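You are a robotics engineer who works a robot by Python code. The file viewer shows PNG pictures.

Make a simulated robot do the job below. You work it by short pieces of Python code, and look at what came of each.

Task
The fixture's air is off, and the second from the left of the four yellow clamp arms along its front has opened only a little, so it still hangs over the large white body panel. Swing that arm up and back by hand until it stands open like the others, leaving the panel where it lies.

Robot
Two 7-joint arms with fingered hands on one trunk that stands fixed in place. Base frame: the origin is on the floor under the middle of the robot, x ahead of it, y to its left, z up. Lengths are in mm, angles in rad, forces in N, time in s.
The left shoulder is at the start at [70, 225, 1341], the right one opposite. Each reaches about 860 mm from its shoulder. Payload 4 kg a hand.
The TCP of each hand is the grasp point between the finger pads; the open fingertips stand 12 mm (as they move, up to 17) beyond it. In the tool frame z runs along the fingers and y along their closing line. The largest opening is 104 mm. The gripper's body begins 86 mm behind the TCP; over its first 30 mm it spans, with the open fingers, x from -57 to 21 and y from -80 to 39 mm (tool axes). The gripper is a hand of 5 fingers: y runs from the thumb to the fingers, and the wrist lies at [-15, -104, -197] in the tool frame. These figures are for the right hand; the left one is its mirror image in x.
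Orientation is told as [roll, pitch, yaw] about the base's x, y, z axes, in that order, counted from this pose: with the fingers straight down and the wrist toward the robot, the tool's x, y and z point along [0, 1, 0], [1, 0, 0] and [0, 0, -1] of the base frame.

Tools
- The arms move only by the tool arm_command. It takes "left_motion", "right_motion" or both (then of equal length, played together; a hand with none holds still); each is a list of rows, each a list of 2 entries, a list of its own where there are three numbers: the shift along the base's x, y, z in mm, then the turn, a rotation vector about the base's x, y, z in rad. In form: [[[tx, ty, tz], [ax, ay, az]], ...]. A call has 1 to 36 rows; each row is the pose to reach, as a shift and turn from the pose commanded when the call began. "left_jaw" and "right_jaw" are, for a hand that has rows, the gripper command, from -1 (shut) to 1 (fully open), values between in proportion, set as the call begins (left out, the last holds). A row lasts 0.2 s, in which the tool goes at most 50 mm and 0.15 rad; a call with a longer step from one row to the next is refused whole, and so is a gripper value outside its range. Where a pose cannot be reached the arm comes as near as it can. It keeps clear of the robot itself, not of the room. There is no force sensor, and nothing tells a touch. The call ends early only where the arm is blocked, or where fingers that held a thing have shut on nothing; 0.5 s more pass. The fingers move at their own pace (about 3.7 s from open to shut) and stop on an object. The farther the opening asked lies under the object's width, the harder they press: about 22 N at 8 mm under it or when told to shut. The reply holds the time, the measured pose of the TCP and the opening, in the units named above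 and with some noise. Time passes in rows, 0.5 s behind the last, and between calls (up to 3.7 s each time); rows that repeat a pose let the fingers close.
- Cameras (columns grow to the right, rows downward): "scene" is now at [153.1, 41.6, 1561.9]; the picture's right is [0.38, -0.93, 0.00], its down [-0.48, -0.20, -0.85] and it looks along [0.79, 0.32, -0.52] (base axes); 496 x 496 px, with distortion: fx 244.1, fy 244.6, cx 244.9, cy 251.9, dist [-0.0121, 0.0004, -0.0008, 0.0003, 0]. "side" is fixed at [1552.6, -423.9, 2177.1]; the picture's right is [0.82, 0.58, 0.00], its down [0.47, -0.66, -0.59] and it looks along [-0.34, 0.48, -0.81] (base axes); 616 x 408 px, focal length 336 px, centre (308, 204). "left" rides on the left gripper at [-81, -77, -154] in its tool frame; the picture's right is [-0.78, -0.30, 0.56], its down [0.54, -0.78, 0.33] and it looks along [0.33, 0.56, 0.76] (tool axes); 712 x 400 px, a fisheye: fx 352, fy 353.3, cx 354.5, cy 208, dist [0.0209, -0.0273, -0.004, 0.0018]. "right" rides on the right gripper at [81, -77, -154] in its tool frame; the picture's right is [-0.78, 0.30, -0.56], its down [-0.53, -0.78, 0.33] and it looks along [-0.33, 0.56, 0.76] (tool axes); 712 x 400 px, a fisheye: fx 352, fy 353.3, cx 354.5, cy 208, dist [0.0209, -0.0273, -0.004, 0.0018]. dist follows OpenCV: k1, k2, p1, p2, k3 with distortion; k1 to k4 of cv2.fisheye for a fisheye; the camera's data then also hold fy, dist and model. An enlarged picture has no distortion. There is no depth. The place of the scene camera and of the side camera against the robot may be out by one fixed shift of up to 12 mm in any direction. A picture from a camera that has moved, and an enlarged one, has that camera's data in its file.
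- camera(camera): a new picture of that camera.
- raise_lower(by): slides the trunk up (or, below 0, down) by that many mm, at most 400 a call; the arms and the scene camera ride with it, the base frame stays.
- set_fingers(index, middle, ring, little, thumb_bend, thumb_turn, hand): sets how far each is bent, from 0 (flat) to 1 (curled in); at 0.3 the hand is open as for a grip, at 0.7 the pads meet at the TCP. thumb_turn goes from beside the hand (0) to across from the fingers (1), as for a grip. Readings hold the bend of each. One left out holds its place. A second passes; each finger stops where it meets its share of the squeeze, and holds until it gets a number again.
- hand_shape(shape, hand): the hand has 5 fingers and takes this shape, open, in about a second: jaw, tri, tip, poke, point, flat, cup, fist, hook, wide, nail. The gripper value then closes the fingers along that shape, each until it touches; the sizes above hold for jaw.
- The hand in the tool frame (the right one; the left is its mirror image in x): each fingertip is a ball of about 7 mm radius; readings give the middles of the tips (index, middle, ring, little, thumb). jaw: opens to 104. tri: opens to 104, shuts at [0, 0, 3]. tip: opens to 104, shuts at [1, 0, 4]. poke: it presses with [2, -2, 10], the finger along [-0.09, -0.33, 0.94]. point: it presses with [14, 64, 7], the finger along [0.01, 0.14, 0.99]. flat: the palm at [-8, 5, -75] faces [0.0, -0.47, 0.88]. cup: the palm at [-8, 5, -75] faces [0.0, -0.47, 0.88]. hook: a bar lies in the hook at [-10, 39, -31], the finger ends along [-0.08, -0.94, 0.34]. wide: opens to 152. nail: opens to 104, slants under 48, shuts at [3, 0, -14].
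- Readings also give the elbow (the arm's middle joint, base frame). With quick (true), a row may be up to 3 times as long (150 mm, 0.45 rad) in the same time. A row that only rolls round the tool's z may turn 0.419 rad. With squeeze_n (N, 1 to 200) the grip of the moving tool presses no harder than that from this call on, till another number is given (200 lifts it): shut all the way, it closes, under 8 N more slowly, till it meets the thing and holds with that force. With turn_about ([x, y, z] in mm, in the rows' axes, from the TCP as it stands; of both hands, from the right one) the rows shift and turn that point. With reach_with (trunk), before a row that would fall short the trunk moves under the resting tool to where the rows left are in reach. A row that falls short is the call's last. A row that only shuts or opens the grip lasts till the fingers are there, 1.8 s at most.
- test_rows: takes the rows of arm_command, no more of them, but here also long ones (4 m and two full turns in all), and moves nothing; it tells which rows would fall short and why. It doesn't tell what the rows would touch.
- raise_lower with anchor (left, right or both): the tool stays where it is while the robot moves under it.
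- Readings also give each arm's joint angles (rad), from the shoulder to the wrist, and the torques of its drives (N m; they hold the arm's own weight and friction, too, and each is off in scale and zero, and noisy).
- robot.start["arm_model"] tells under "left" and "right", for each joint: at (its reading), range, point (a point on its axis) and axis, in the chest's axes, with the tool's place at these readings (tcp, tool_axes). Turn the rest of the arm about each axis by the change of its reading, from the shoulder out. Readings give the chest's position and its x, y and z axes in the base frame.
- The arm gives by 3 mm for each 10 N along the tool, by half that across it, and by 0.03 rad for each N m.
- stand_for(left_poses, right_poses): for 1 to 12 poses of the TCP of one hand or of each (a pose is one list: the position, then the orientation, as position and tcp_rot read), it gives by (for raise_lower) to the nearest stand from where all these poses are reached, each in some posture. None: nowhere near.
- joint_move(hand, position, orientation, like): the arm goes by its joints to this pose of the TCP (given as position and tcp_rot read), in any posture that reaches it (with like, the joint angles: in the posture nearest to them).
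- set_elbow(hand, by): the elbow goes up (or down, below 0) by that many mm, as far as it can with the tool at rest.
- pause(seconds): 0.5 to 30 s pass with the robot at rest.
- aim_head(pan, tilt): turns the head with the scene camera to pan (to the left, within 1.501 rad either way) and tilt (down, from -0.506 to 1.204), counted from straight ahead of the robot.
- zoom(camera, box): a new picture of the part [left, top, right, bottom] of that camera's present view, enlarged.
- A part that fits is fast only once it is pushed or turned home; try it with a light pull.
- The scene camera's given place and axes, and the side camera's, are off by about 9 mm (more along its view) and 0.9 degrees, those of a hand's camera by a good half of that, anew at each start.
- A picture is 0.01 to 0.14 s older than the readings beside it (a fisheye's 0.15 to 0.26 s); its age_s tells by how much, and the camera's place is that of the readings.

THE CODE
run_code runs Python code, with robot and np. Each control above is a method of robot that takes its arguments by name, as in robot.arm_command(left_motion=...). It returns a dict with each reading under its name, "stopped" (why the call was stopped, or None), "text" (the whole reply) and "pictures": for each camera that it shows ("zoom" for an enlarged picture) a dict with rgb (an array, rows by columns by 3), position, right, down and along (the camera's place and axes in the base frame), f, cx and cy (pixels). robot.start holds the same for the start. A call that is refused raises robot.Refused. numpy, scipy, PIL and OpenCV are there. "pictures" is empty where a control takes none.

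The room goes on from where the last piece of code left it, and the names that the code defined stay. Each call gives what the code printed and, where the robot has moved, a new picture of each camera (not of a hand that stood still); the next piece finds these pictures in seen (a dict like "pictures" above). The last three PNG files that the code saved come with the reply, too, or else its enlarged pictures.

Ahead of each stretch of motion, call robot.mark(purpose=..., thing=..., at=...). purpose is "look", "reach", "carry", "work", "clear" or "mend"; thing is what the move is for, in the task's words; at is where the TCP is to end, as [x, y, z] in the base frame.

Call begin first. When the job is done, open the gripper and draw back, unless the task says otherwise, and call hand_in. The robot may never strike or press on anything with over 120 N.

Request:
begin()

```text
The code runs in /workdir/runs/start0.
clock: 0.0
left_position: [369.6, 416.7, 1435.3]
left_tcp_rot: [0.0, -0.001, -0.001]
left_opening: 103.6
left_shape: jaw
left_bend: [0.3, 0.3, 0.3, 0.3, 0.3, 0.97]
left_fingertips: [[-5.6, 58.2, 2.6], [11.7, 58.4, 3.1], [28.1, 60.2, 0.6], [43.5, 57.2, -18.7], [0.1, -59.1, 2.5]]
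left_joint angles: [0.471, 1.904, 0.302, 1.892, 1.92, -1.573, 0.4]
left_joint torques: [3.22, 10.89, 6.02, -2.91, -0.22, 0.66, -0.03]
left_elbow: [34.0, 533.9, 1451.4]
right_position: [546.2, -347.3, 1396.3]
right_tcp_rot: [-0.001, 0.0, -0.001]
right_opening: 103.6
right_shape: jaw
right_bend: [0.3, 0.3, 0.3, 0.3, 0.3, 0.97]
right_fingertips: [[6.1, 57.8, 3.1], [-10.9, 58.9, 4.6], [-27.8, 59.4, 0.1], [-42.3, 57.2, -19.6], [0.5, -59.5, 1.8]]
right_joint angles: [1.854, 1.038, -1.133, 1.62, 1.395, -1.698, 0.531]
right_joint torques: [15.09, -4.14, 8.35, -0.33, -0.41, 0.99, -0.08]
right_elbow: [242.8, -500.2, 1399.9]
trunk travel left (down, up): [-836.0, 104.0]
chest position: [1.1, -0.6, 1340.1]
chest axes: [[1.0, -0.0002, -0.0002], [0.0002, 1.0, 0.0], [0.0002, 0.0, 1.0]]
head pan, tilt: [0.384, 0.55]
at 0 s; pictures: scene, right, left, side
```

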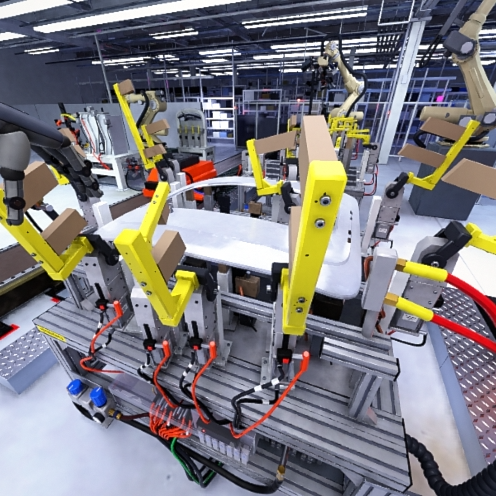

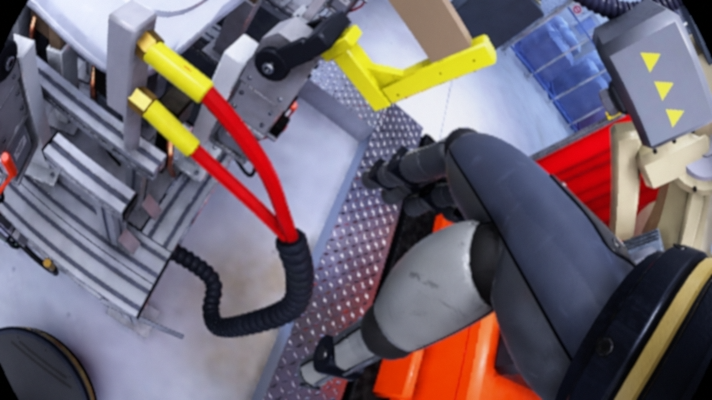

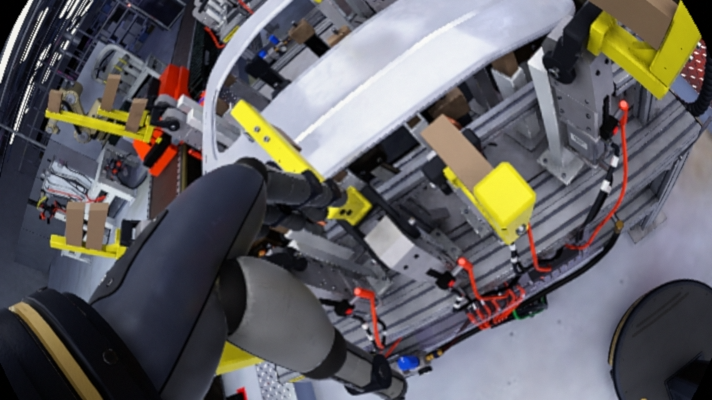

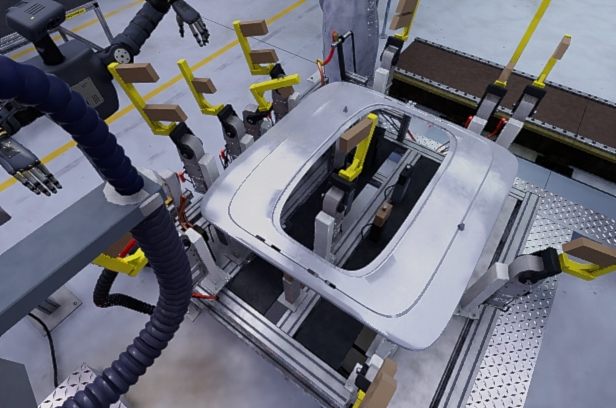

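```python
from PIL import Image
import pickle
S=robot.start
print(S.keys())
for k,v in S['pictures'].items():
    print(k,{a:b for a,b in v.items() if a!='rgb'})
print(S['arm_model'])
z1=robot.zoom(camera='scene',box=[90,160,250,320])
z2=robot.zoom(camera='side',box=[200,50,320,160])
z3=robot.zoom(camera='left',box=[200,70,480,320])
for i,z in enumerate([z1,z2,z3]):
    p=z['pictures']['zoom']; print({a:b for a,b in p.items() if a!='rgb'},p['rgb'].shape)
    Image.fromarray(p['rgb']).save(f'z{i}.png')
```

```text
dict_keys(['stopped', 'text', 'clock', 'left_position', 'left_tcp_rot', 'left_opening', 'left_shape', 'left_bend', 'left_fingertips', 'left_joint angles', 'left_joint torques', 'left_elbow', 'right_position', 'right_tcp_rot', 'right_opening', 'right_shape', 'right_bend', 'right_fingertips', 'right_joint angles', 'right_joint torques', 'right_elbow', 'trunk travel left (down, up)', 'chest position', 'chest axes', 'head pan, tilt', 'pictures', 'arm_model'])
scene {'position': array([ 153.1,   41.6, 1561.9]), 'right': array([ 0.375, -0.927,  0.   ]), 'down': array([-0.4843, -0.1959, -0.8527]), 'along': array([ 0.7905,  0.3197, -0.5224]), 'f': 244.1, 'cx': 244.9, 'cy': 251.9, 'fy': 244.6, 'dist': array([-0.0121,  0.0004, -0.0008,  0.0003,  0.    ]), 'model': 'radial', 'age_s': 0.043}
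right {'position': array([ 469.1, -265.8, 1552.3]), 'right': array([ 0.2966, -0.7762,  0.5563]), 'down': array([-0.7773, -0.5347, -0.3315]), 'along': array([ 0.5548, -0.3342, -0.7619]), 'f': 352.0, 'cx': 354.5, 'cy': 208.0, 'fy': 353.3, 'dist': array([ 0.0209, -0.0273, -0.004 ,  0.0018]), 'model': 'fisheye', 'age_s': 0.167}
left {'position': array([ 293.1,  335.1, 1590.4]), 'right': array([-0.2973, -0.7749, -0.5578]), 'down': array([-0.7757,  0.5366, -0.3321]), 'along': array([ 0.5567,  0.334 , -0.7607]), 'f': 352.0, 'cx': 354.5, 'cy': 208.0, 'fy': 353.3, 'dist': array([ 0.0209, -0.0273, -0.004 ,  0.0018]), 'model': 'fisheye', 'age_s': 0.224}
side {'position': array([1552.6, -423.9, 2177.1]), 'right': array([0.8169, 0.5767, 0.    ]), 'down': array([ 0.4669, -0.6613, -0.5871]), 'along': array([-0.3386,  0.4796, -0.8095]), 'f': 336.0, 'cx': 308.0, 'cy': 204.0, 'age_s': 0.028}
{'left': {'at': [0.47124, 1.90468, 0.30124, 1.89176, 1.91916, -1.57341, 0.40038], 'range': [[-1.15192, 2.96706], [-0.40143, 2.56563], [-2.56563, 2.56563], [0.03491, 2.51327], [-2.86234, 2.86234], [-2.00713, 2.00713], [-3.00197, 3.00197]], 'point': [[69.8, 155.0, 0.1], [69.8, 225.0, 0.1], [55.1, 318.5, 29.0], [35.2, 534.8, 110.1], [109.7, 513.4, 175.2], [264.3, 431.1, 292.5], [297.4, 431.1, 248.6]], 'axis': [[0.0, -1.0, 0.0], [0.8909, 0.0, 0.4541], [0.1488, -0.9448, -0.292], [0.6741, 0.313, -0.6691], [-0.7335, 0.3903, -0.5564], [-0.3118, -0.9207, -0.2347], [-0.602, 0.0004, 0.7985]], 'slides': [False, False, False, False, False, False, False], 'tcp': [368.8, 416.0, 95.3], 'tool_axes': [[0.0006, 1.0, 0.0], [1.0, -0.0006, 0.0003], [0.0003, 0.0, -1.0]]}, 'right': {'at': [1.85284, 1.03882, -1.13289, 1.61932, 1.39434, -1.69821, 0.52988], 'range': [[-1.15192, 2.96706], [-0.40143, 2.56563], [-2.56563, 2.56563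], [0.03491, 2.51327], [-2.86234, 2.86234], [-2.00713, 2.00713], [-3.00197, 3.00197]], 'point': [[69.8, -155.0, 0.1], [69.8, -225.0, 0.1], [118.0, -310.4, 14.0], [243.2, -500.3, 59.2], [313.8, -467.4, 123.8], [441.8, -361.9, 253.9], [474.9, -361.9, 209.9]], 'axis': [[0.0, -1.0, 0.0], [0.2784, 0.0, -0.9605], [0.4871, -0.8618, 0.1412], [-0.6032, -0.2151, 0.7681], [0.6073, 0.5005, 0.617], [0.4032, -0.8633, 0.3035], [0.6019, 0.0004, -0.7986]], 'slides': [False, False, False, False, False, False, False], 'tcp': [546.2, -346.8, 56.6], 'tool_axes': [[0.0004, 1.0, 0.0008], [1.0, -0.0004, 0.0001], [0.0001, 0.0008, -1.0]]}}
{'position': array([ 153.1,   41.6, 1561.9]), 'right': array([ 0.375, -0.927,  0.   ]), 'down': array([-0.4843, -0.1959, -0.8527]), 'along': array([ 0.7905,  0.3197, -0.5224]), 'f': 751.4, 'cx': 480.1, 'cy': 284.4, 'age_s': 0.043} (496, 496, 3)
{'position': array([1552.6, -423.9, 2177.1]), 'right': array([0.8169, 0.5767, 0.    ]), 'down': array([ 0.4669, -0.6613, -0.5871]), 'along': array([-0.3386,  0.4796, -0.8095]), 'f': 1246.3, 'cx': 486.0, 'cy': 571.2, 'age_s': 0.028} (408, 616, 3)
{'position': array([ 293.1,  335.1, 1590.4]), 'right': array([-0.2973, -0.7749, -0.5578]), 'down': array([-0.7757,  0.5366, -0.3321]), 'along': array([ 0.5567,  0.334 , -0.7607]), 'f': 802.4, 'cx': 397.1, 'cy': 392.1, 'age_s': 0.224} (712, 712, 3)
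at 0 s; pictures: z0.png, z1.png, z2.png
```

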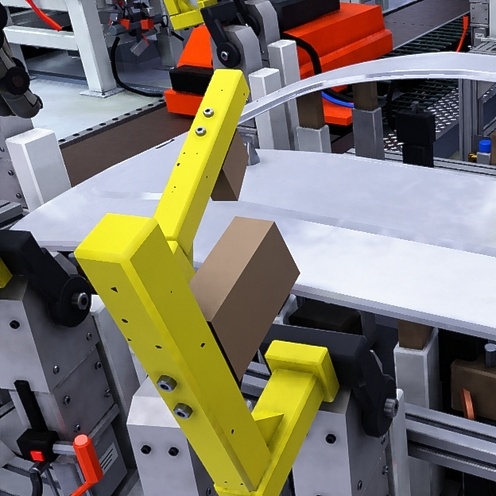

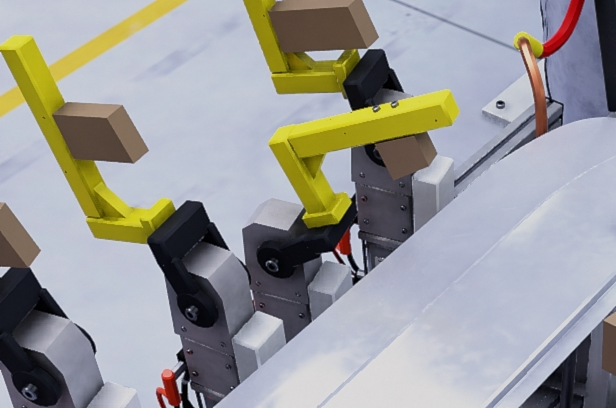

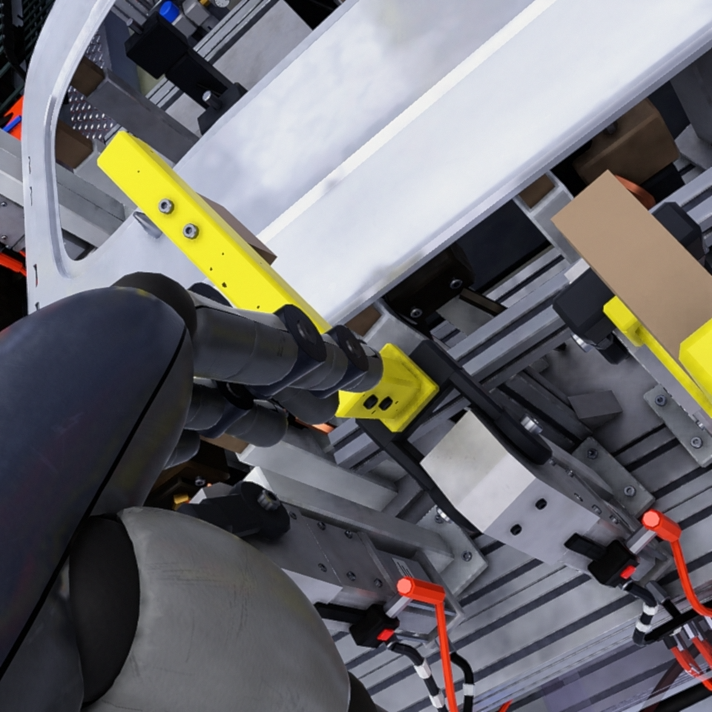

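```python
import cv2
def ray(p,u,v):
    f=p['f'];fy=p.get('fy',f)
    K=np.array([[f,0,p['cx']],[0,fy,p['cy']],[0,0,1.]])
    pt=np.array([[[u,v]]],float)
    if p.get('model')=='fisheye': x,y=cv2.fisheye.undistortPoints(pt,K,np.array(p['dist']))[0,0]
    elif p.get('model')=='radial': x,y=cv2.undistortPoints(pt,K,np.array(p['dist']))[0,0]
    else: x,y=(u-p['cx'])/f,(v-p['cy'])/fy
    d=x*p['right']+y*p['down']+p['along']
    return np.array(p['position'],float),d/np.linalg.norm(d)
def proj(p,P):
    P=np.atleast_2d(np.array(P,float))-p['position']
    c=np.stack([P@p['right'],P@p['down'],P@p['along']],1)
    f=p['f'];fy=p.get('fy',f)
    K=np.array([[f,0,p['cx']],[0,fy,p['cy']],[0,0,1.]])
    if p.get('model')=='fisheye': return cv2.fisheye.projectPoints(c[None],np.zeros(3),np.zeros(3),K,np.array(p['dist']))[0][0]
    d=np.array(p['dist']) if p.get('model')=='radial' else np.zeros(5)
    return cv2.projectPoints(c,np.zeros(3),np.zeros(3),K,d)[0][:,0]
def tri(*obs):
    A=np.zeros((3,3));b=np.zeros(3);R=[ray(*o) for o in obs]
    for o,d in R:
        M=np.eye(3)-np.outer(d,d);A+=M;b+=M@o
    P=np.linalg.solve(A,b)
    return P.round(1),[round(float(np.linalg.norm(np.cross(P-o,d))),1) for o,d in R]
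def Z(cam,box,name,up=1):
    p=robot.zoom(camera=cam,box=box)['pictures']['zoom']
    im=Image.fromarray(p['rgb'])
    if up!=1: im=im.resize((im.width*up,im.height*up),Image.LANCZOS)
    im.save(name+'.png')
    if up!=1:
        p=dict(p);p['rgb']=np.array(im);p['f']*=up;p['cx']=(p['cx']+.5)*up-.5;p['cy']=(p['cy']+.5)*up-.5
    return p
A0,B0,C0=[z['pictures']['zoom'] for z in (z1,z2,z3)]
A1=Z('scene',[100,170,290,360],'a1',2)
B1=Z('side',[165,45,315,145],'b1',2)
C1=Z('left',[320,80,560,320],'c1',1)
```

```text
at 0 s; pictures: a1.png, b1.png, c1.png
```

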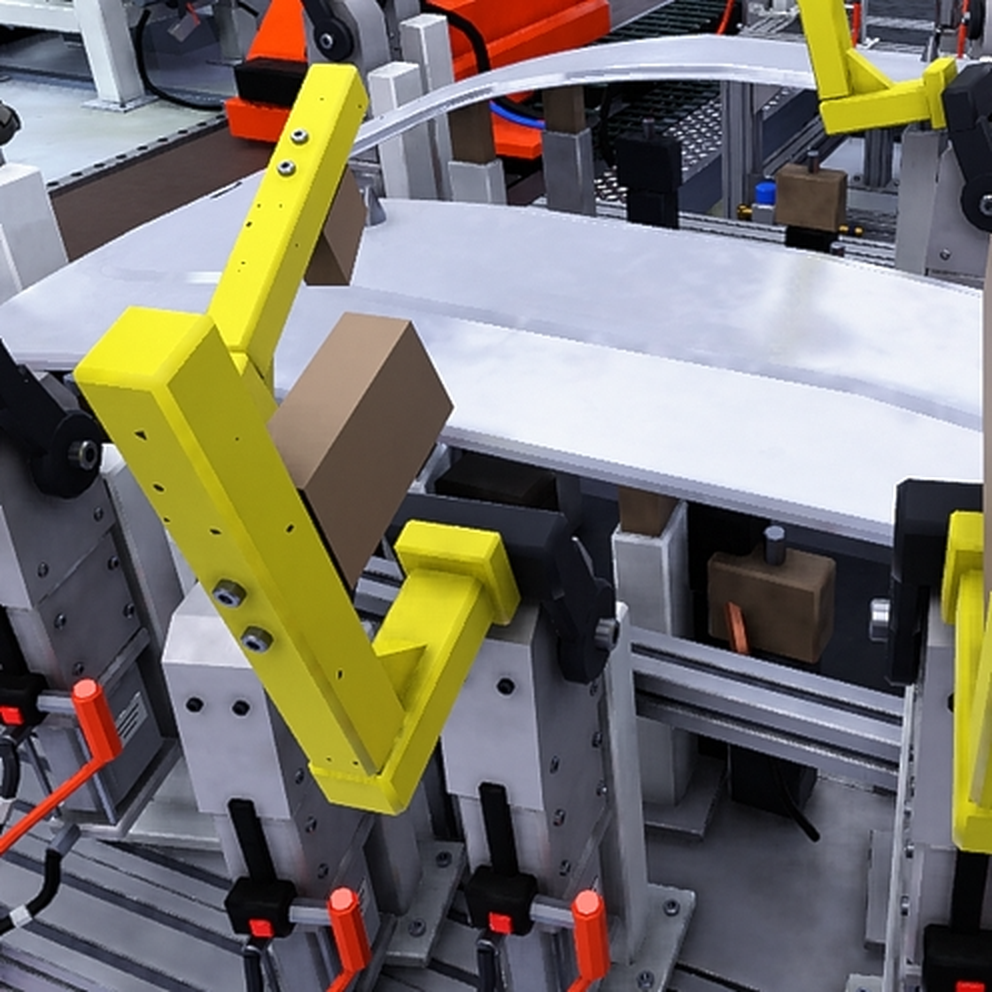

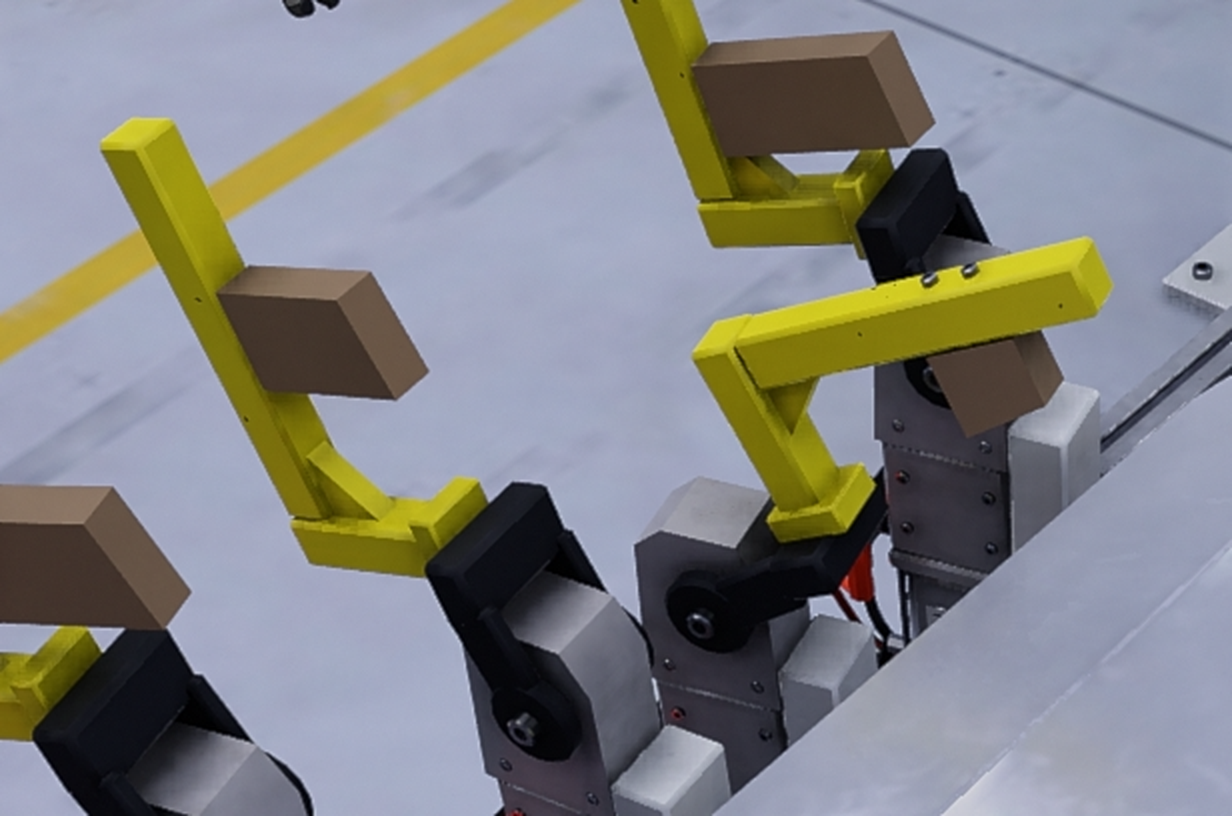

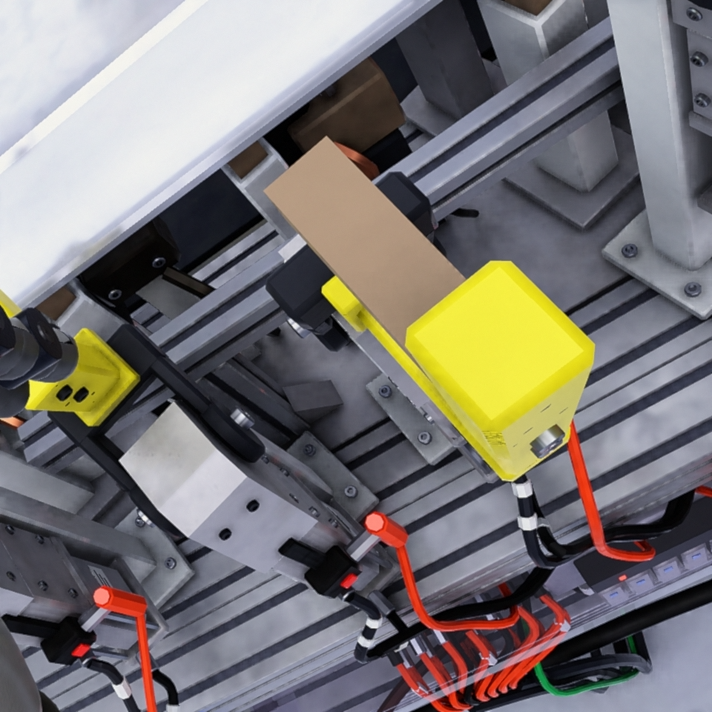

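```python
pts={
'b1':[(A1,299,135),(B1,968,269),(C0,166,206)],
'b2':[(A1,286,167),(B1,928,279),(C0,190,231)],
'tipTR':[(A1,355,66),(B1,1072,262),(C0,124,130)],
'tipTL':[(A1,311,65),(B1,1090,238),(C0,98,160)],
'tipBR':[(A1,368,105),(B1,1096,315)],
'piv2':[(B1,699,624),(C1,243,416)],
'piv3':[(A1,610,634),(B1,520,732)],
'piv1':[(A1,88,455),(B1,930,378)],
'top3':[(A1,145,345),(B1,138,134),(C1,500,340)],
'pad3a':[(A1,345,313),(B1,370,271),(C1,265,190)],
'pad3b':[(A1,410,319),(B1,338,302),(C1,327,137)],
'pad3c':[(A1,453,406),(B1,396,400)],
'heel3':[(A1,398,812),(B1,310,563)],
'joint2':[(A1,246,352),(B1,735,346)],
'red2':[(A1,343,898),(C1,375,522)],
'red1':[(A1,86,688),(C1,103,597)],
'hole2a':[(A1,194,705),(C1,225,534)],
'hole2b':[(A1,241,707),(C1,252,506)],
}
T={}
for k,o in pts.items():
    T[k]=tri(*o)[0];print(k,tri(*o), [tri(o[i],o[j])[0] for i,j in((0,1),(0,2),(1,2))] if len(o)==3 else '')
A2=Z('scene',[0,130,190,320],'a2',2)
B2=Z('side',[90,0,330,160],'b2',2)
```

```text
b1 (array([ 721.9,  563.1, 1321. ]), [1.5, 5.4, 4.0]) [array([ 722.6,  564.8, 1322.3]), array([ 716.6,  557.5, 1321.7]), array([ 721.4,  563.6, 1321.6])]
b2 (array([ 699.3,  556.6, 1310.2]), [1.8, 5.2, 3.5]) [array([ 699.9,  558.1, 1311.3]), array([ 695.8,  552.3, 1310.2]), array([ 698.8,  557.1, 1311. ])]
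tipTR (array([ 786.6,  567.7, 1344.6]), [1.8, 7.7, 6.0]) [array([ 787.3,  570.3, 1346.6]), array([ 776.6,  558.8, 1345.9]), array([ 786.2,  568.1, 1345.5])]
tipTL (array([ 779.7,  594. , 1344.2]), [1.3, 5.6, 4.7]) [array([ 779.8,  596.7, 1345.2]), array([ 768.7,  584.5, 1346.7]), array([ 780. ,  593.6, 1345.1])]
tipBR (array([ 798.7,  574.4, 1318.1]), [4.5, 4.5]) 
piv2 (array([ 574. ,  468.2, 1081.3]), [1.7, 1.7]) 
piv3 (array([ 593.5,  304.6, 1126.5]), [2.3, 2.3]) 
piv1 (array([ 601.5,  665.8, 1146.7]), [3.5, 3.5]) 
top3 (array([ 382.4,  325.9, 1396.9]), [4.6, 4.6, 0.8]) [array([ 383.1,  325.6, 1397.3]), array([ 384.8,  325.5, 1391.9]), array([ 380.9,  327.6, 1400.1])]
pad3a (array([ 498.5,  356.1, 1347.3]), [4.1, 4.6, 1.3]) [array([ 499.4,  356. , 1348. ]), array([ 501.9,  356. , 1342.5]), array([ 496.7,  357.8, 1349.2])]
pad3b (array([ 502.6,  329.3, 1346.7]), [3.7, 3.8, 1.9]) [array([ 504. ,  328.8, 1347.7]), array([ 505.4,  328.9, 1342.8]), array([ 500.4,  331.4, 1347.7])]
pad3c (array([ 525.5,  331.5, 1297. ]), [3.6, 3.6]) 
heel3 (array([ 430.5,  314.6, 1159.6]), [3.0, 3.0]) 
joint2 (array([ 594.5,  511.8, 1253. ]), [4.5, 4.5]) 
red2 (array([515.5, 449.2, 939.6]), [1.2, 1.2]) 
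red1 (array([ 540. ,  645.4, 1014.8]), [1.7, 1.7]) 
hole2a (array([ 508.8,  513.5, 1075.8]), [1.5, 1.5]) 
hole2b (array([ 516.6,  489. , 1075.8]), [0.9, 0.9])
at 0 s; pictures: a2.png, b2.png
```

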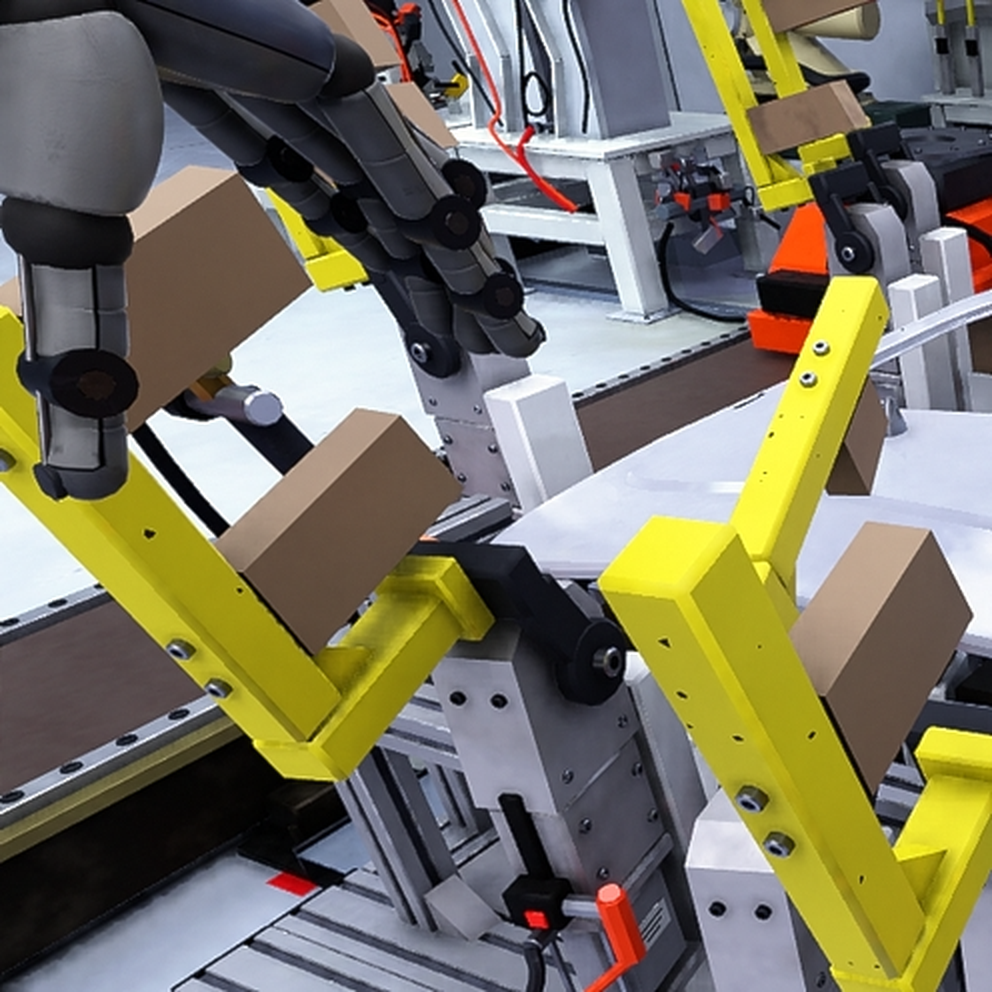

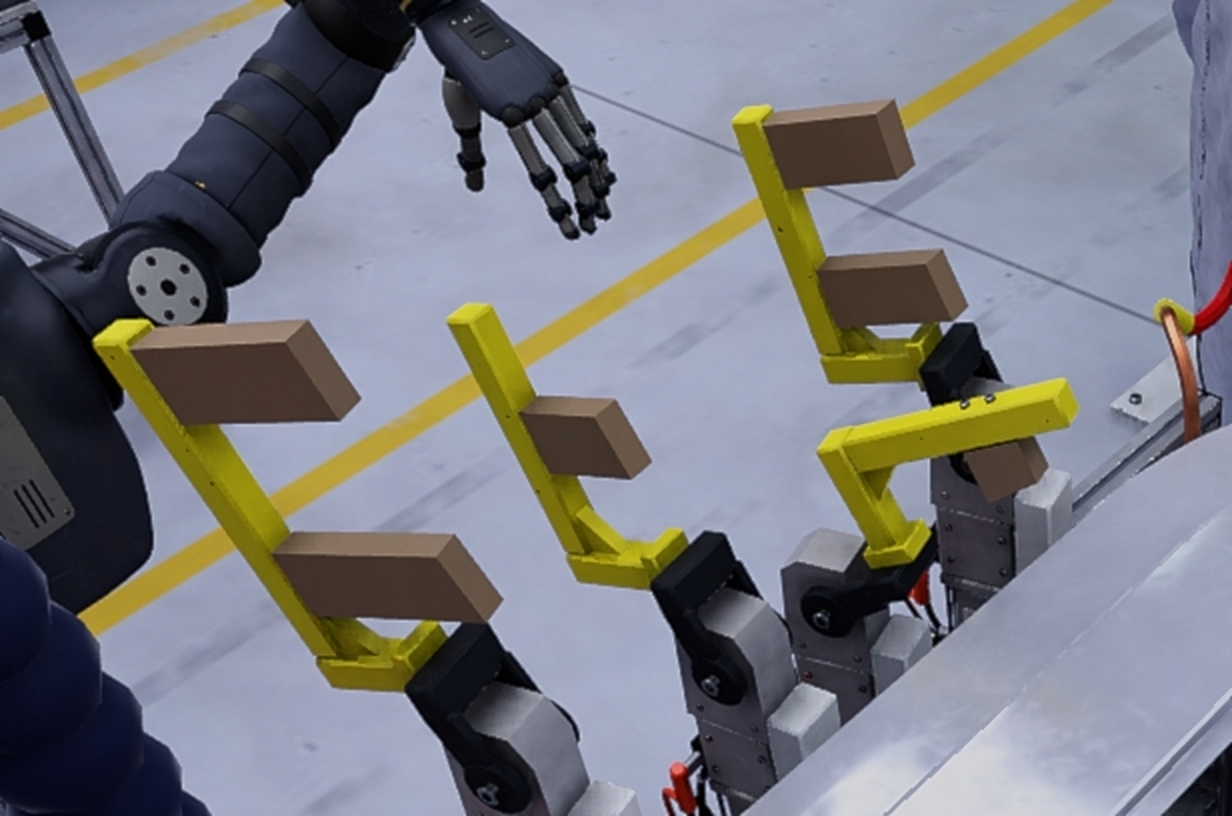

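```python
from scipy.spatial.transform import Rotation as Rot
R0=np.array([[0,1,0],[1,0,0],[0,0,-1.]]).T
def Rtool(rpy): return Rot.from_euler('xyz',rpy).as_matrix()@R0
def tips(r,h='left'): return np.array(r[h+'_position'])+np.array(r[h+'_fingertips'])@Rtool(r[h+'_tcp_rot']).T
tl=tips(S);tr=tips(S,'right')
print(proj(A2,tl).round(),proj(B2,tl).round(),proj(C0,tl).round())
for k,o in {'top1':[(B2,753,114)],'pad1a':[(A2,354,409),(B2,943,249)],'pad1b':[(A2,396,414),(B2,926,264)],'pad1c':[(A2,462,493),(B2,951,321)],
 'pad1ua':[(A2,189,166),(B2,895,99)],'pad1ub':[(A2,236,171),(B2,877,116)],'pad1uc':[(A2,312,285),(B2,898,180)],'heel1':[(A2,340,781),(B2,829,382)],'piv1':[(A2,610,661),(B1,930,378)]}.items():
    if len(o)>1: print(k,tri(*o)); pts[k]=o
B3=Z('side',[0,125,105,195],'b3',2)
print(proj(B3,tr).round())
A3=Z('scene',[200,100,440,340],'a3',2)
B4=Z('side',[230,65,320,125+15],'b4',2)
```

```text
[[530. 339.]
 [493. 334.]
 [459. 319.]
 [396. 258.]
 [116. 476.]] [[575. 248.]
 [591. 239.]
 [606. 228.]
 [611. 196.]
 [480. 201.]] [[357. 351.]
 [312. 385.]
 [262. 408.]
 [176. 424.]
 [496. 815.]]
pad1a (array([ 546.9,  723.1, 1323.6]), [3.6, 3.6])
pad1b (array([ 549.6,  694.8, 1323.6]), [3.2, 3.2])
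pad1c (array([ 569.8,  698.9, 1270.6]), [4.8, 4.8])
pad1ua (array([ 514.7,  714.6, 1451.8]), [3.9, 3.9])
pad1ub (array([ 517.5,  686.6, 1450.3]), [2.9, 2.9])
pad1uc (array([ 531. ,  689.6, 1396.7]), [3.9, 3.9])
heel1 (array([ 435.3,  661. , 1177.4]), [4.4, 4.4])
piv1 (array([ 601.2,  666.5, 1147.1]), [2.7, 2.7])
[[729. 775.]
 [673. 824.]
 [599. 858.]
 [488. 844.]
 [453. 583.]]
at 0 s; pictures: b3.png, a3.png, b4.png
```

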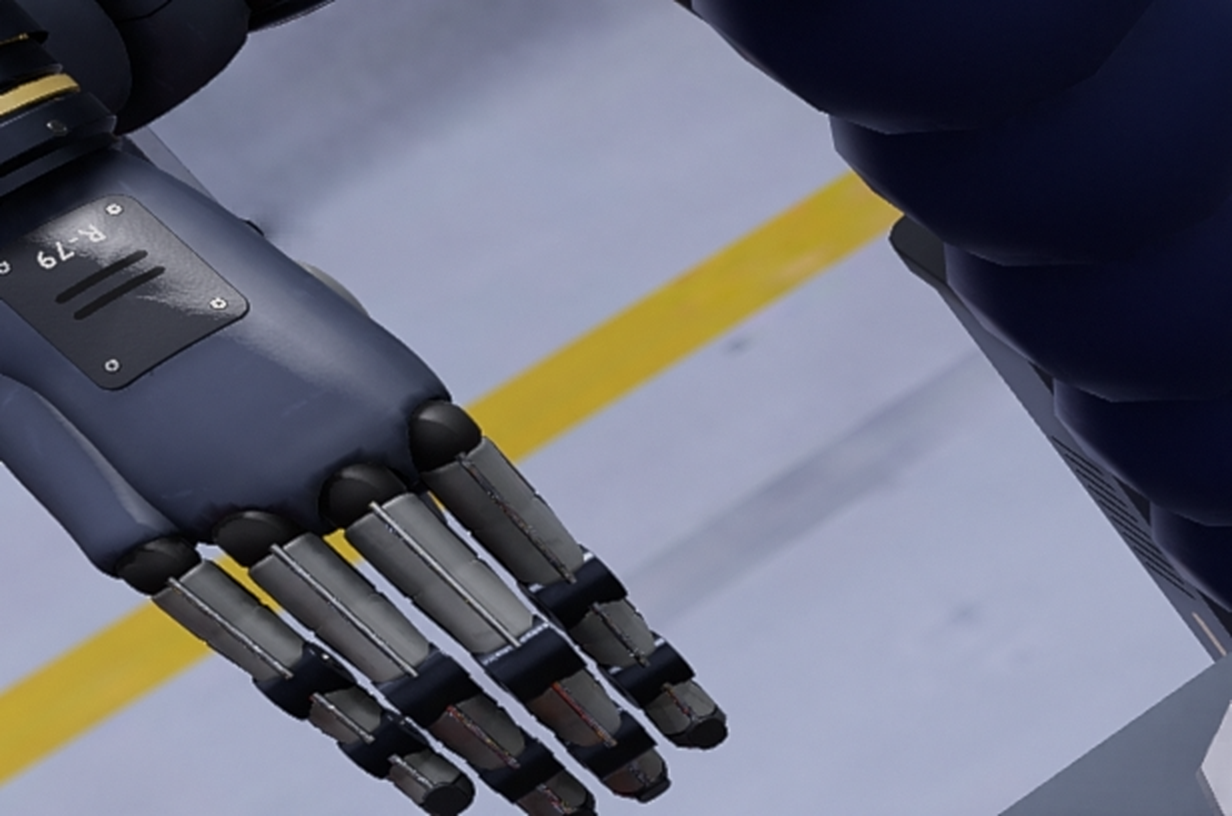

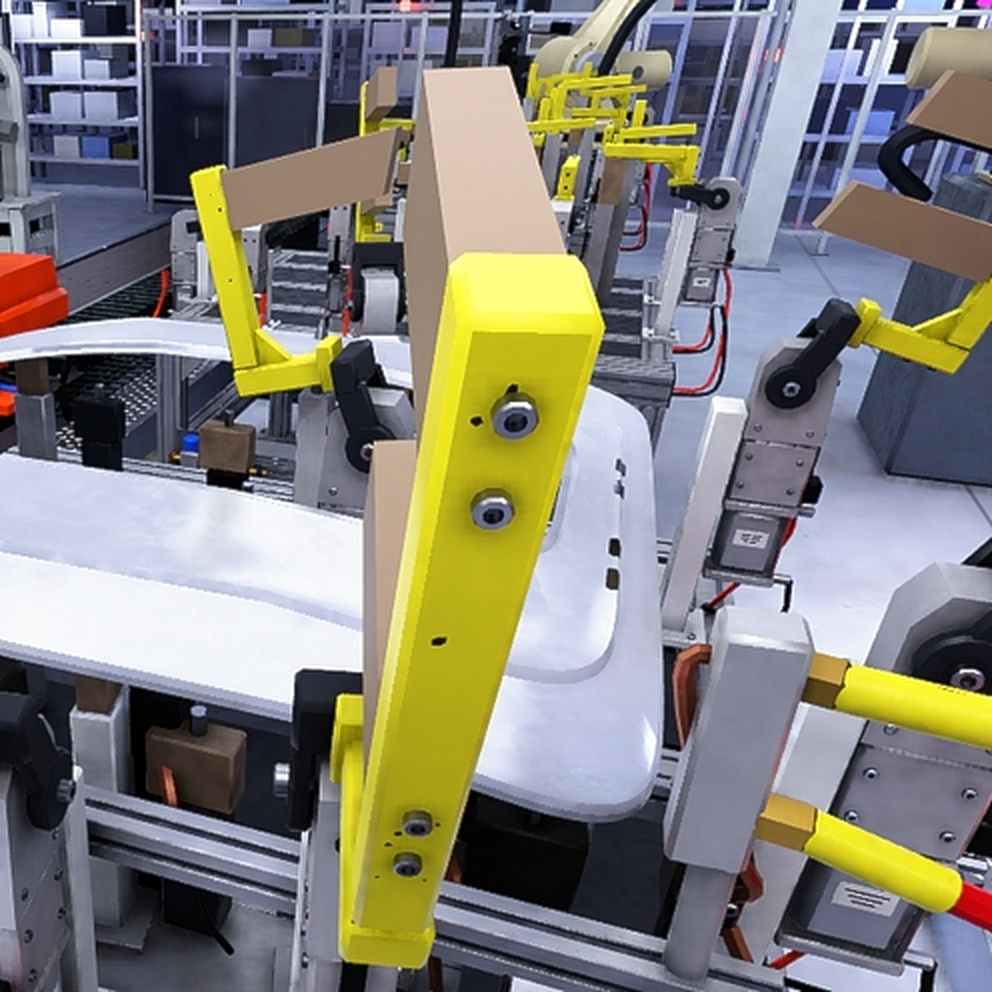

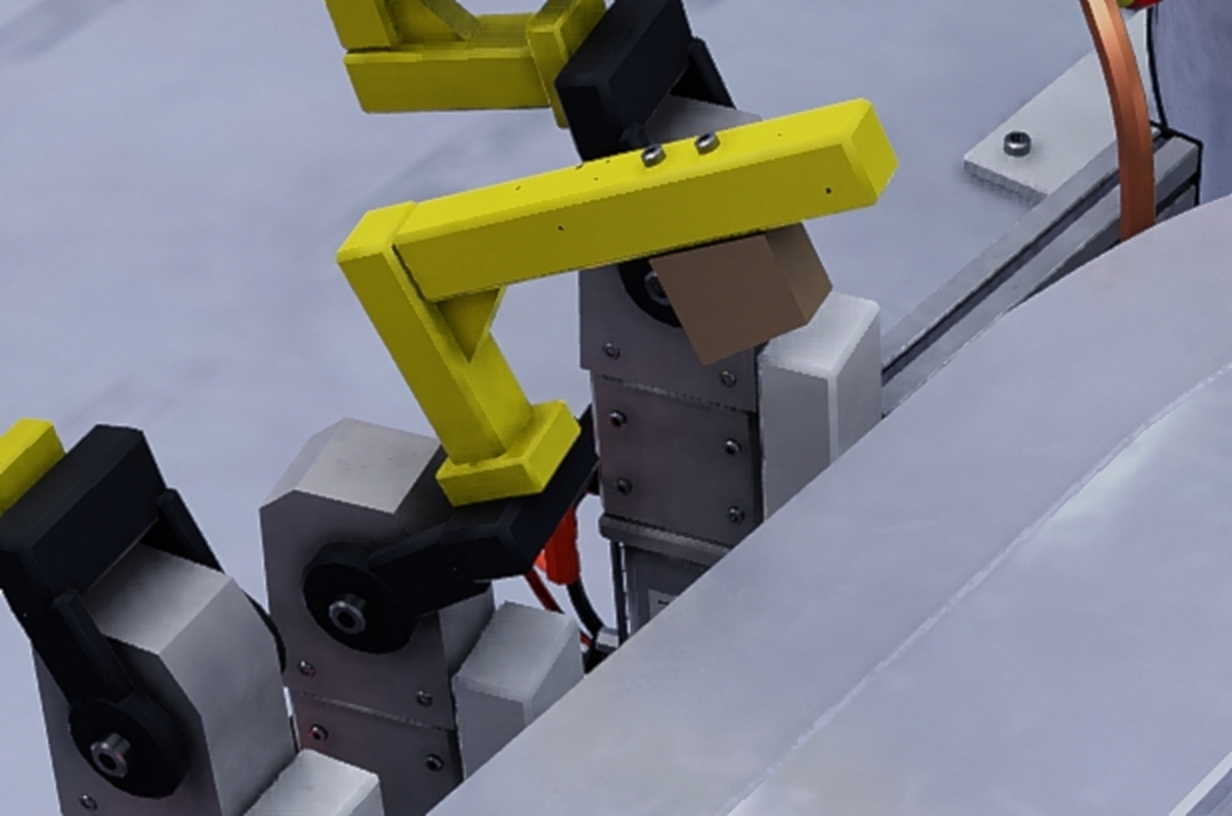

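```python
from scipy.optimize import least_squares
for p,n in [(A0,'scene'),(A1,'scene'),(A2,'scene'),(A3,'scene'),(B0,'side'),(B1,'side'),(B2,'side'),(B3,'side'),(B4,'side'),(C0,'left'),(C1,'left')]: p['cam']=n
pts={
'b1':[(A1,299,135),(B4,706,140),(C0,165,206)],
'b2':[(A1,286,167),(B4,652,153),(C0,190,231)],
'tipTR':[(A1,355,66),(B4,842,134),(C0,124,130)],
'tipTL':[(A1,311,65),(B4,865,98),(C0,98,160)],
'tipBR':[(A1,368,105),(B4,874,204)],
'tipBL':[(B4,899,163)],
'spot1':[(A1,358,106),(B4,828,190)],
'spot2':[(A1,296,231),(B4,561,228)],
'piv2':[(B4,344,617),(C1,243,416)],
'piv3':[(A1,611,634),(B4,106,758),(A3,67,791)],
'piv1':[(A1,89,455),(A2,611,661),(B4,655,288)],
'top3':[(A1,145,345),(B1,138,134),(C1,500,340)],
'pad3a':[(A1,345,313),(B1,370,271),(C1,265,190)],
'pad3b':[(A1,410,319),(B1,338,302),(C1,327,137)],
'pad3c':[(A1,453,406),(B1,396,400)],
'pad2a':[(A1,349,285),(B4,704,366)],
'pad2b':[(A1,367,215),(B4,805,324)],
'heel3':[(A1,398,812),(B1,310,563)],
'joint2':[(A1,246,352),(B4,394,245)],
'red2':[(A1,343,898),(C1,375,522)],
'red1':[(A1,86,688),(C1,103,597)],
'hole2a':[(A1,194,705),(C1,225,534)],
'hole2b':[(A1,241,707),(C1,252,506)],
'pad1a':[(A2,354,409),(B2,943,249)],'pad1b':[(A2,396,414),(B2,926,264)],'pad1c':[(A2,462,493),(B2,951,321)],
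'pad1ua':[(A2,189,166),(B2,895,99)],'pad1ub':[(A2,236,171),(B2,877,116)],'pad1uc':[(A2,312,285),(B2,898,180)],'heel1':[(A2,340,781),(B2,829,382)],
'pad4ua':[(A3,424,70),(B2,307,320)],'pad4ub':[(A3,510,68),(B2,285,343)],'top4':[(A3,526,290),(B2,122,333)],'pad4a':[(A3,374,441),(B2,456,534)],
}
pts.pop('tipBL')
known=[(tl[0],B2,570,231),(tl[1],B2,587,225),(tl[4],B2,475,183),(tl[0],A2,521,338),(tr[0],B3,703,727),(tr[1],B3,642,778),(tr[3],B3,447,792),(tl[0],C0,366,367)]
def corr(p,c):
    q=dict(p);M=np.stack([p['right'],p['down'],p['along']],1)
    q['position']=p['position']+M@c[:3];M=M@Rot.from_rotvec(c[3:]).as_matrix()
    q['right'],q['down'],q['along']=M.T
    return q
cams=['scene','side','left']
def bundle(pts,known):
    names=list(pts);P0=np.array([tri(*pts[k])[0] for k in names])
    def res(x):
        C=dict(zip(cams,x[:18].reshape(3,6)));P=x[18:].reshape(-1,3);r=[]
        for k,Pk in zip(names,P):
            for p,u,v in pts[k]:
                o,d=ray(corr(p,C[p['cam']]),u,v);r+=list(np.cross(Pk-o,d)/0.8)
        for Pk,p,u,v in known:
            o,d=ray(corr(p,C[p['cam']]),u,v);r+=list(np.cross(Pk-o,d)/2.0)
        for n in cams:
            s=.55 if n=='left' else 1
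            r+=list(C[n][:3]/(7*s))+list(C[n][3:]/(.01*s))
        D=dict(zip(names,P))
        for a,b in [('pad3a','pad3b'),('pad4ua','pad4ub'),('hole2a','hole2b')]: r.append((D[a][2]-D[b][2])/.5)
        return np.array(r)
    s=least_squares(res,np.r_[np.zeros(18),P0.ravel()],loss='soft_l1',x_scale=np.r_[np.tile([1,1,1,.001,.001,.001],3),np.ones(P0.size)])
    return dict(zip(cams,s.x[:18].reshape(3,6))),dict(zip(names,s.x[18:].reshape(-1,3))),s
CC,T,s=bundle(pts,known)
np.set_printoptions(suppress=True,precision=3,linewidth=160)
print(CC,s.cost)
cp=lambda p:corr(p,CC[p['cam']])
for k in pts: print(k,tri(*[(cp(p),u,v) for p,u,v in pts[k]]))
def ang(a,b):
    d=T[b]-T[a];return round(np.degrees(np.arctan2(d[1],d[0])),1),round(np.degrees(np.arctan2(d[2],np.hypot(d[0],d[1]))),1),round(np.linalg.norm(d),1)
for a,b in [('joint2','tipTR'),('tipTR','tipTL'),('tipTR','tipBR'),('b2','b1'),('spot2','spot1'),('pad2a','pad2b'),('hole2b','hole2a'),('pad3c','pad3b'),('pad1c','pad1b'),('pad1uc','pad1ub')]: print(a,b,ang(a,b))
```

```text
{'scene': array([ 0.74 ,  2.457,  3.229,  0.006,  0.003, -0.   ]), 'side': array([-1.566,  6.214,  2.484, -0.001,  0.005, -0.006]), 'left': array([-2.213, -3.216, -4.611,  0.001,  0.002, -0.006])} 26.163313800577345
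b1 (array([ 729.1,  563.1, 1319.1]), [0.4, 0.1, 0.4])
b2 (array([ 706.4,  556.3, 1307.9]), [0.4, 0.1, 0.4])
tipTR (array([ 793.1,  566.5, 1343.2]), [0.2, 1.3, 1.2])
tipTL (array([ 785.3,  592.8, 1343.3]), [0.6, 0.1, 0.6])
tipBR (array([ 804.9,  571.2, 1315.4]), [0.7, 0.7])
spot1 (array([ 787.9,  564.6, 1319.5]), [0.2, 0.2])
spot2 (array([ 678.8,  530. , 1280.6]), [2.9, 2.9])
piv2 (array([ 581.7,  466.9, 1072.4]), [0.5, 0.5])
piv3 (array([ 602.2,  303.5, 1120.8]), [0.5, 0.8, 1.1])
piv1 (array([ 609.4,  664.3, 1142.5]), [0.6, 1.0, 0.5])
top3 (array([ 388.5,  323.8, 1390.6]), [0.1, 0.6, 0.6])
pad3a (array([ 506.3,  354.6, 1342.3]), [0.5, 0.3, 0.5])
pad3b (array([ 510.7,  327.4, 1341.8]), [0.5, 0.4, 0.2])
pad3c (array([ 532.9,  330.1, 1291.1]), [0.1, 0.1])
pad2a (array([ 732.8,  548.7, 1223.3]), [0.1, 0.1])
pad2b (array([ 775.6,  562.2, 1252.9]), [0.9, 0.9])
heel3 (array([ 438.4,  314.1, 1151.7]), [0.2, 0.2])
joint2 (array([ 601.6,  510. , 1248.1]), [0.7, 0.7])
red2 (array([518.3, 445.3, 943.5]), [0.1, 0.1])
red1 (array([ 544.3,  643.9, 1014.8]), [0.3, 0.3])
hole2a (array([ 512.9,  511.8, 1075.7]), [0.4, 0.4])
hole2b (array([ 520.6,  487.1, 1075.9]), [0.0, 0.0])
pad1a (array([ 552.6,  720.1, 1319.6]), [0.1, 0.1])
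pad1b (array([ 555.4,  691.9, 1319.5]), [0.5, 0.5])
pad1c (array([ 576. ,  696.3, 1266.6]), [1.2, 1.2])
pad1ua (array([ 519.2,  710.8, 1447.5]), [0.0, 0.0])
pad1ub (array([ 521.9,  683. , 1445.9]), [1.0, 1.0])
pad1uc (array([ 536. ,  686.3, 1392.5]), [0.0, 0.0])
heel1 (array([ 442.2,  659.2, 1172.1]), [0.7, 0.7])
pad4ua (array([ 539.1,  109.4, 1544.9]), [0.4, 0.4])
pad4ub (array([ 550.4,   83.2, 1545.7]), [0.0, 0.0])
top4 (array([ 392.9,   56.5, 1508.4]), [0.4, 0.4])
pad4a (array([ 595.4,  124. , 1393.5]), [0.1, 0.1])
joint2 tipTR (np.float64(16.4), np.float64(25.4), np.float64(221.2))
tipTR tipTL (np.float64(106.5), np.float64(0.2), np.float64(27.5))
tipTR tipBR (np.float64(22.0), np.float64(-65.5), np.float64(30.6))
b2 b1 (np.float64(16.5), np.float64(25.2), np.float64(26.2))
spot2 spot1 (np.float64(17.4), np.float64(18.4), np.float64(121.0))
pad2a pad2b (np.float64(17.5), np.float64(33.3), np.float64(53.8))
hole2b hole2a (np.float64(107.7), np.float64(-0.0), np.float64(25.8))
pad3c pad3b (np.float64(-172.9), np.float64(66.2), np.float64(55.6))
pad1c pad1b (np.float64(-168.1), np.float64(68.2), np.float64(56.9))
pad1uc pad1ub (np.float64(-167.0), np.float64(74.9), np.float64(55.4))
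at 0 s; pictures: none, as the robot has not moved
```

```python
def tc(*o): return tri(*[(cp(p),u,v) for p,u,v in o])
for k,o in {'top3br':[(A1,165,390),(B1,102,148),(C1,593,358)],'heel4':[(A3,428,968),(B2,331,688)],'top4br':[(A3,603,331),(B2,94,346)]}.items():
    T[k]=tc(*o)[0];print(k,tc(*o))
print(ang('heel3','top3br'),ang('heel4','top4br'))
yaw=np.radians(16.6);U=np.array([np.cos(yaw),np.sin(yaw),0]);N=np.array([-U[1],U[0],0]);W=np.array([0,0,1.])
n0=np.mean([T['b1']@N,T['b2']@N,(T['tipTR']+T['tipTL'])@N/2,(T['hole2a']+T['hole2b'])@N/2]);print([T['b1']@N,T['b2']@N,(T['tipTR']+T['tipTL'])@N/2,(T['hole2a']+T['hole2b'])@N/2])
PIV=T['piv2']+N*(n0-T['piv2']@N);print(PIV)
th0=np.radians(25.3)
def axes(th): return np.cos(th)*U+np.sin(th)*W,-np.sin(th)*U+np.cos(th)*W
def loc(P,th=th0):
    a,b=axes(th);d=P-PIV;return np.stack([d@a,d@b,d@N],-1)
def glob(l,th):
    a,b=axes(th);l=np.asarray(l,float);return PIV+l@np.array([a,b,N])
for k in ['b1','b2','tipTR','tipTL','tipBR','joint2','pad2a','pad2b','piv2']: print(k,loc(T[k]).round(1))
for k in ['top3','pad3a','pad1ub','heel1','heel3','top4']: print(k,loc(T[k],0).round(1))
o,d=ray(cp(B2),753,114);
for z in (1400,1410,1420): print(o+d*(z-o[2])/d[2])
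for t in (25,45,65,85,105,110): print(t,glob([305,133,0],np.radians(t)).round())
AM=S['arm_model']['left'];q0=np.array(AM['at']);RNG=np.array(AM['range']);JP=np.array(AM['point']);JA=np.array(AM['axis']);JA/=np.linalg.norm(JA,axis=1)[:,None]
def fk(q,cz=1340.1):
    R=np.eye(3);t=np.array([1.1,-.6,cz]);P=[]
    for i in range(7):
        P.append(R@JP[i]+t)
        Ri=Rot.from_rotvec(JA[i]*(q[i]-q0[i])).as_matrix()
        t=t+R@(JP[i]-Ri@JP[i]);R=R@Ri
    return R@np.array(AM['tcp'])+t,R@np.array(AM['tool_axes']).T,np.array(P)
p,R,P=fk(q0);print(p,R,P,(P-p)@R,np.linalg.norm(P[3]-P[1]),np.linalg.norm(P[5]-P[3]))
B5=Z('side',[0,0,240,160],'b5',2)
```

```text
top3br (array([ 376.6,  309.1, 1385.1]), [1.7, 1.0, 1.2])
heel4 (array([ 453.3,   53.1, 1224.4]), [0.9, 0.9])
top4br (array([ 382.6,   39.3, 1503.7]), [0.5, 0.5])
(np.float64(-175.4), np.float64(75.1), np.float64(241.5)) (np.float64(-169.0), np.float64(75.5), np.float64(288.4))
[np.float64(331.2898712262865), np.float64(331.3501506186557), np.float64(329.9848307883871), np.float64(330.9518626086421)]
[ 567.552  514.479 1072.373]
b1 [258.  151.    0.4]
b2 [231.7 151.    0.5]
tipTR [324.6 146.1 -14.7]
tipTL [324.7 146.2  12.8]
tipBR [324.2 115.5 -13.5]
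joint2 [103.4 145.5 -14.1]
pad2a [216.5  64.6 -14.4]
pad2b [269.7  72.1 -13.7]
piv2 [  0.   -0.  -49.6]
top3 [-226.1  318.2 -131.6]
pad3a [-104.3  269.8 -135.7]
pad1ub [  4.4 373.5 174.6]
heel1 [-78.7  99.8 174.5]
heel3 [-181.    79.4 -155.1]
top4 [-298.3  436.  -389. ]
[ 365.115  687.782 1400.   ]
[ 380.518  673.322 1410.   ]
[ 395.921  658.862 1420.   ]
25 [ 779.  577. 1322.]
45 [ 684.  549. 1382.]
65 [ 576.  517. 1405.]
85 [ 466.  484. 1388.]
105 [ 369.  455. 1333.]
110 [ 348.  449. 1313.]
[ 369.9  415.4 1435.4] [[ 0.001  1.     0.   ]
 [ 1.    -0.001  0.   ]
 [ 0.     0.    -1.   ]] [[  70.9  154.4 1340.2]
 [  70.9  224.4 1340.2]
 [  56.2  317.9 1369.1]
 [  36.3  534.2 1450.2]
 [ 110.8  512.8 1515.3]
 [ 265.4  430.5 1632.6]
 [ 298.5  430.5 1588.7]] [[-261.179 -298.872   95.11 ]
 [-191.179 -298.914   95.11 ]
 [ -97.688 -313.661   66.206]
 [ 118.6   -333.667  -14.9  ]
 [  97.245 -259.134  -79.978]
 [  15.037 -104.45  -197.231]
 [  15.057  -71.363 -153.321]] 330.56497092099755 310.66100495556253
at 0 s; pictures: b5.png
```

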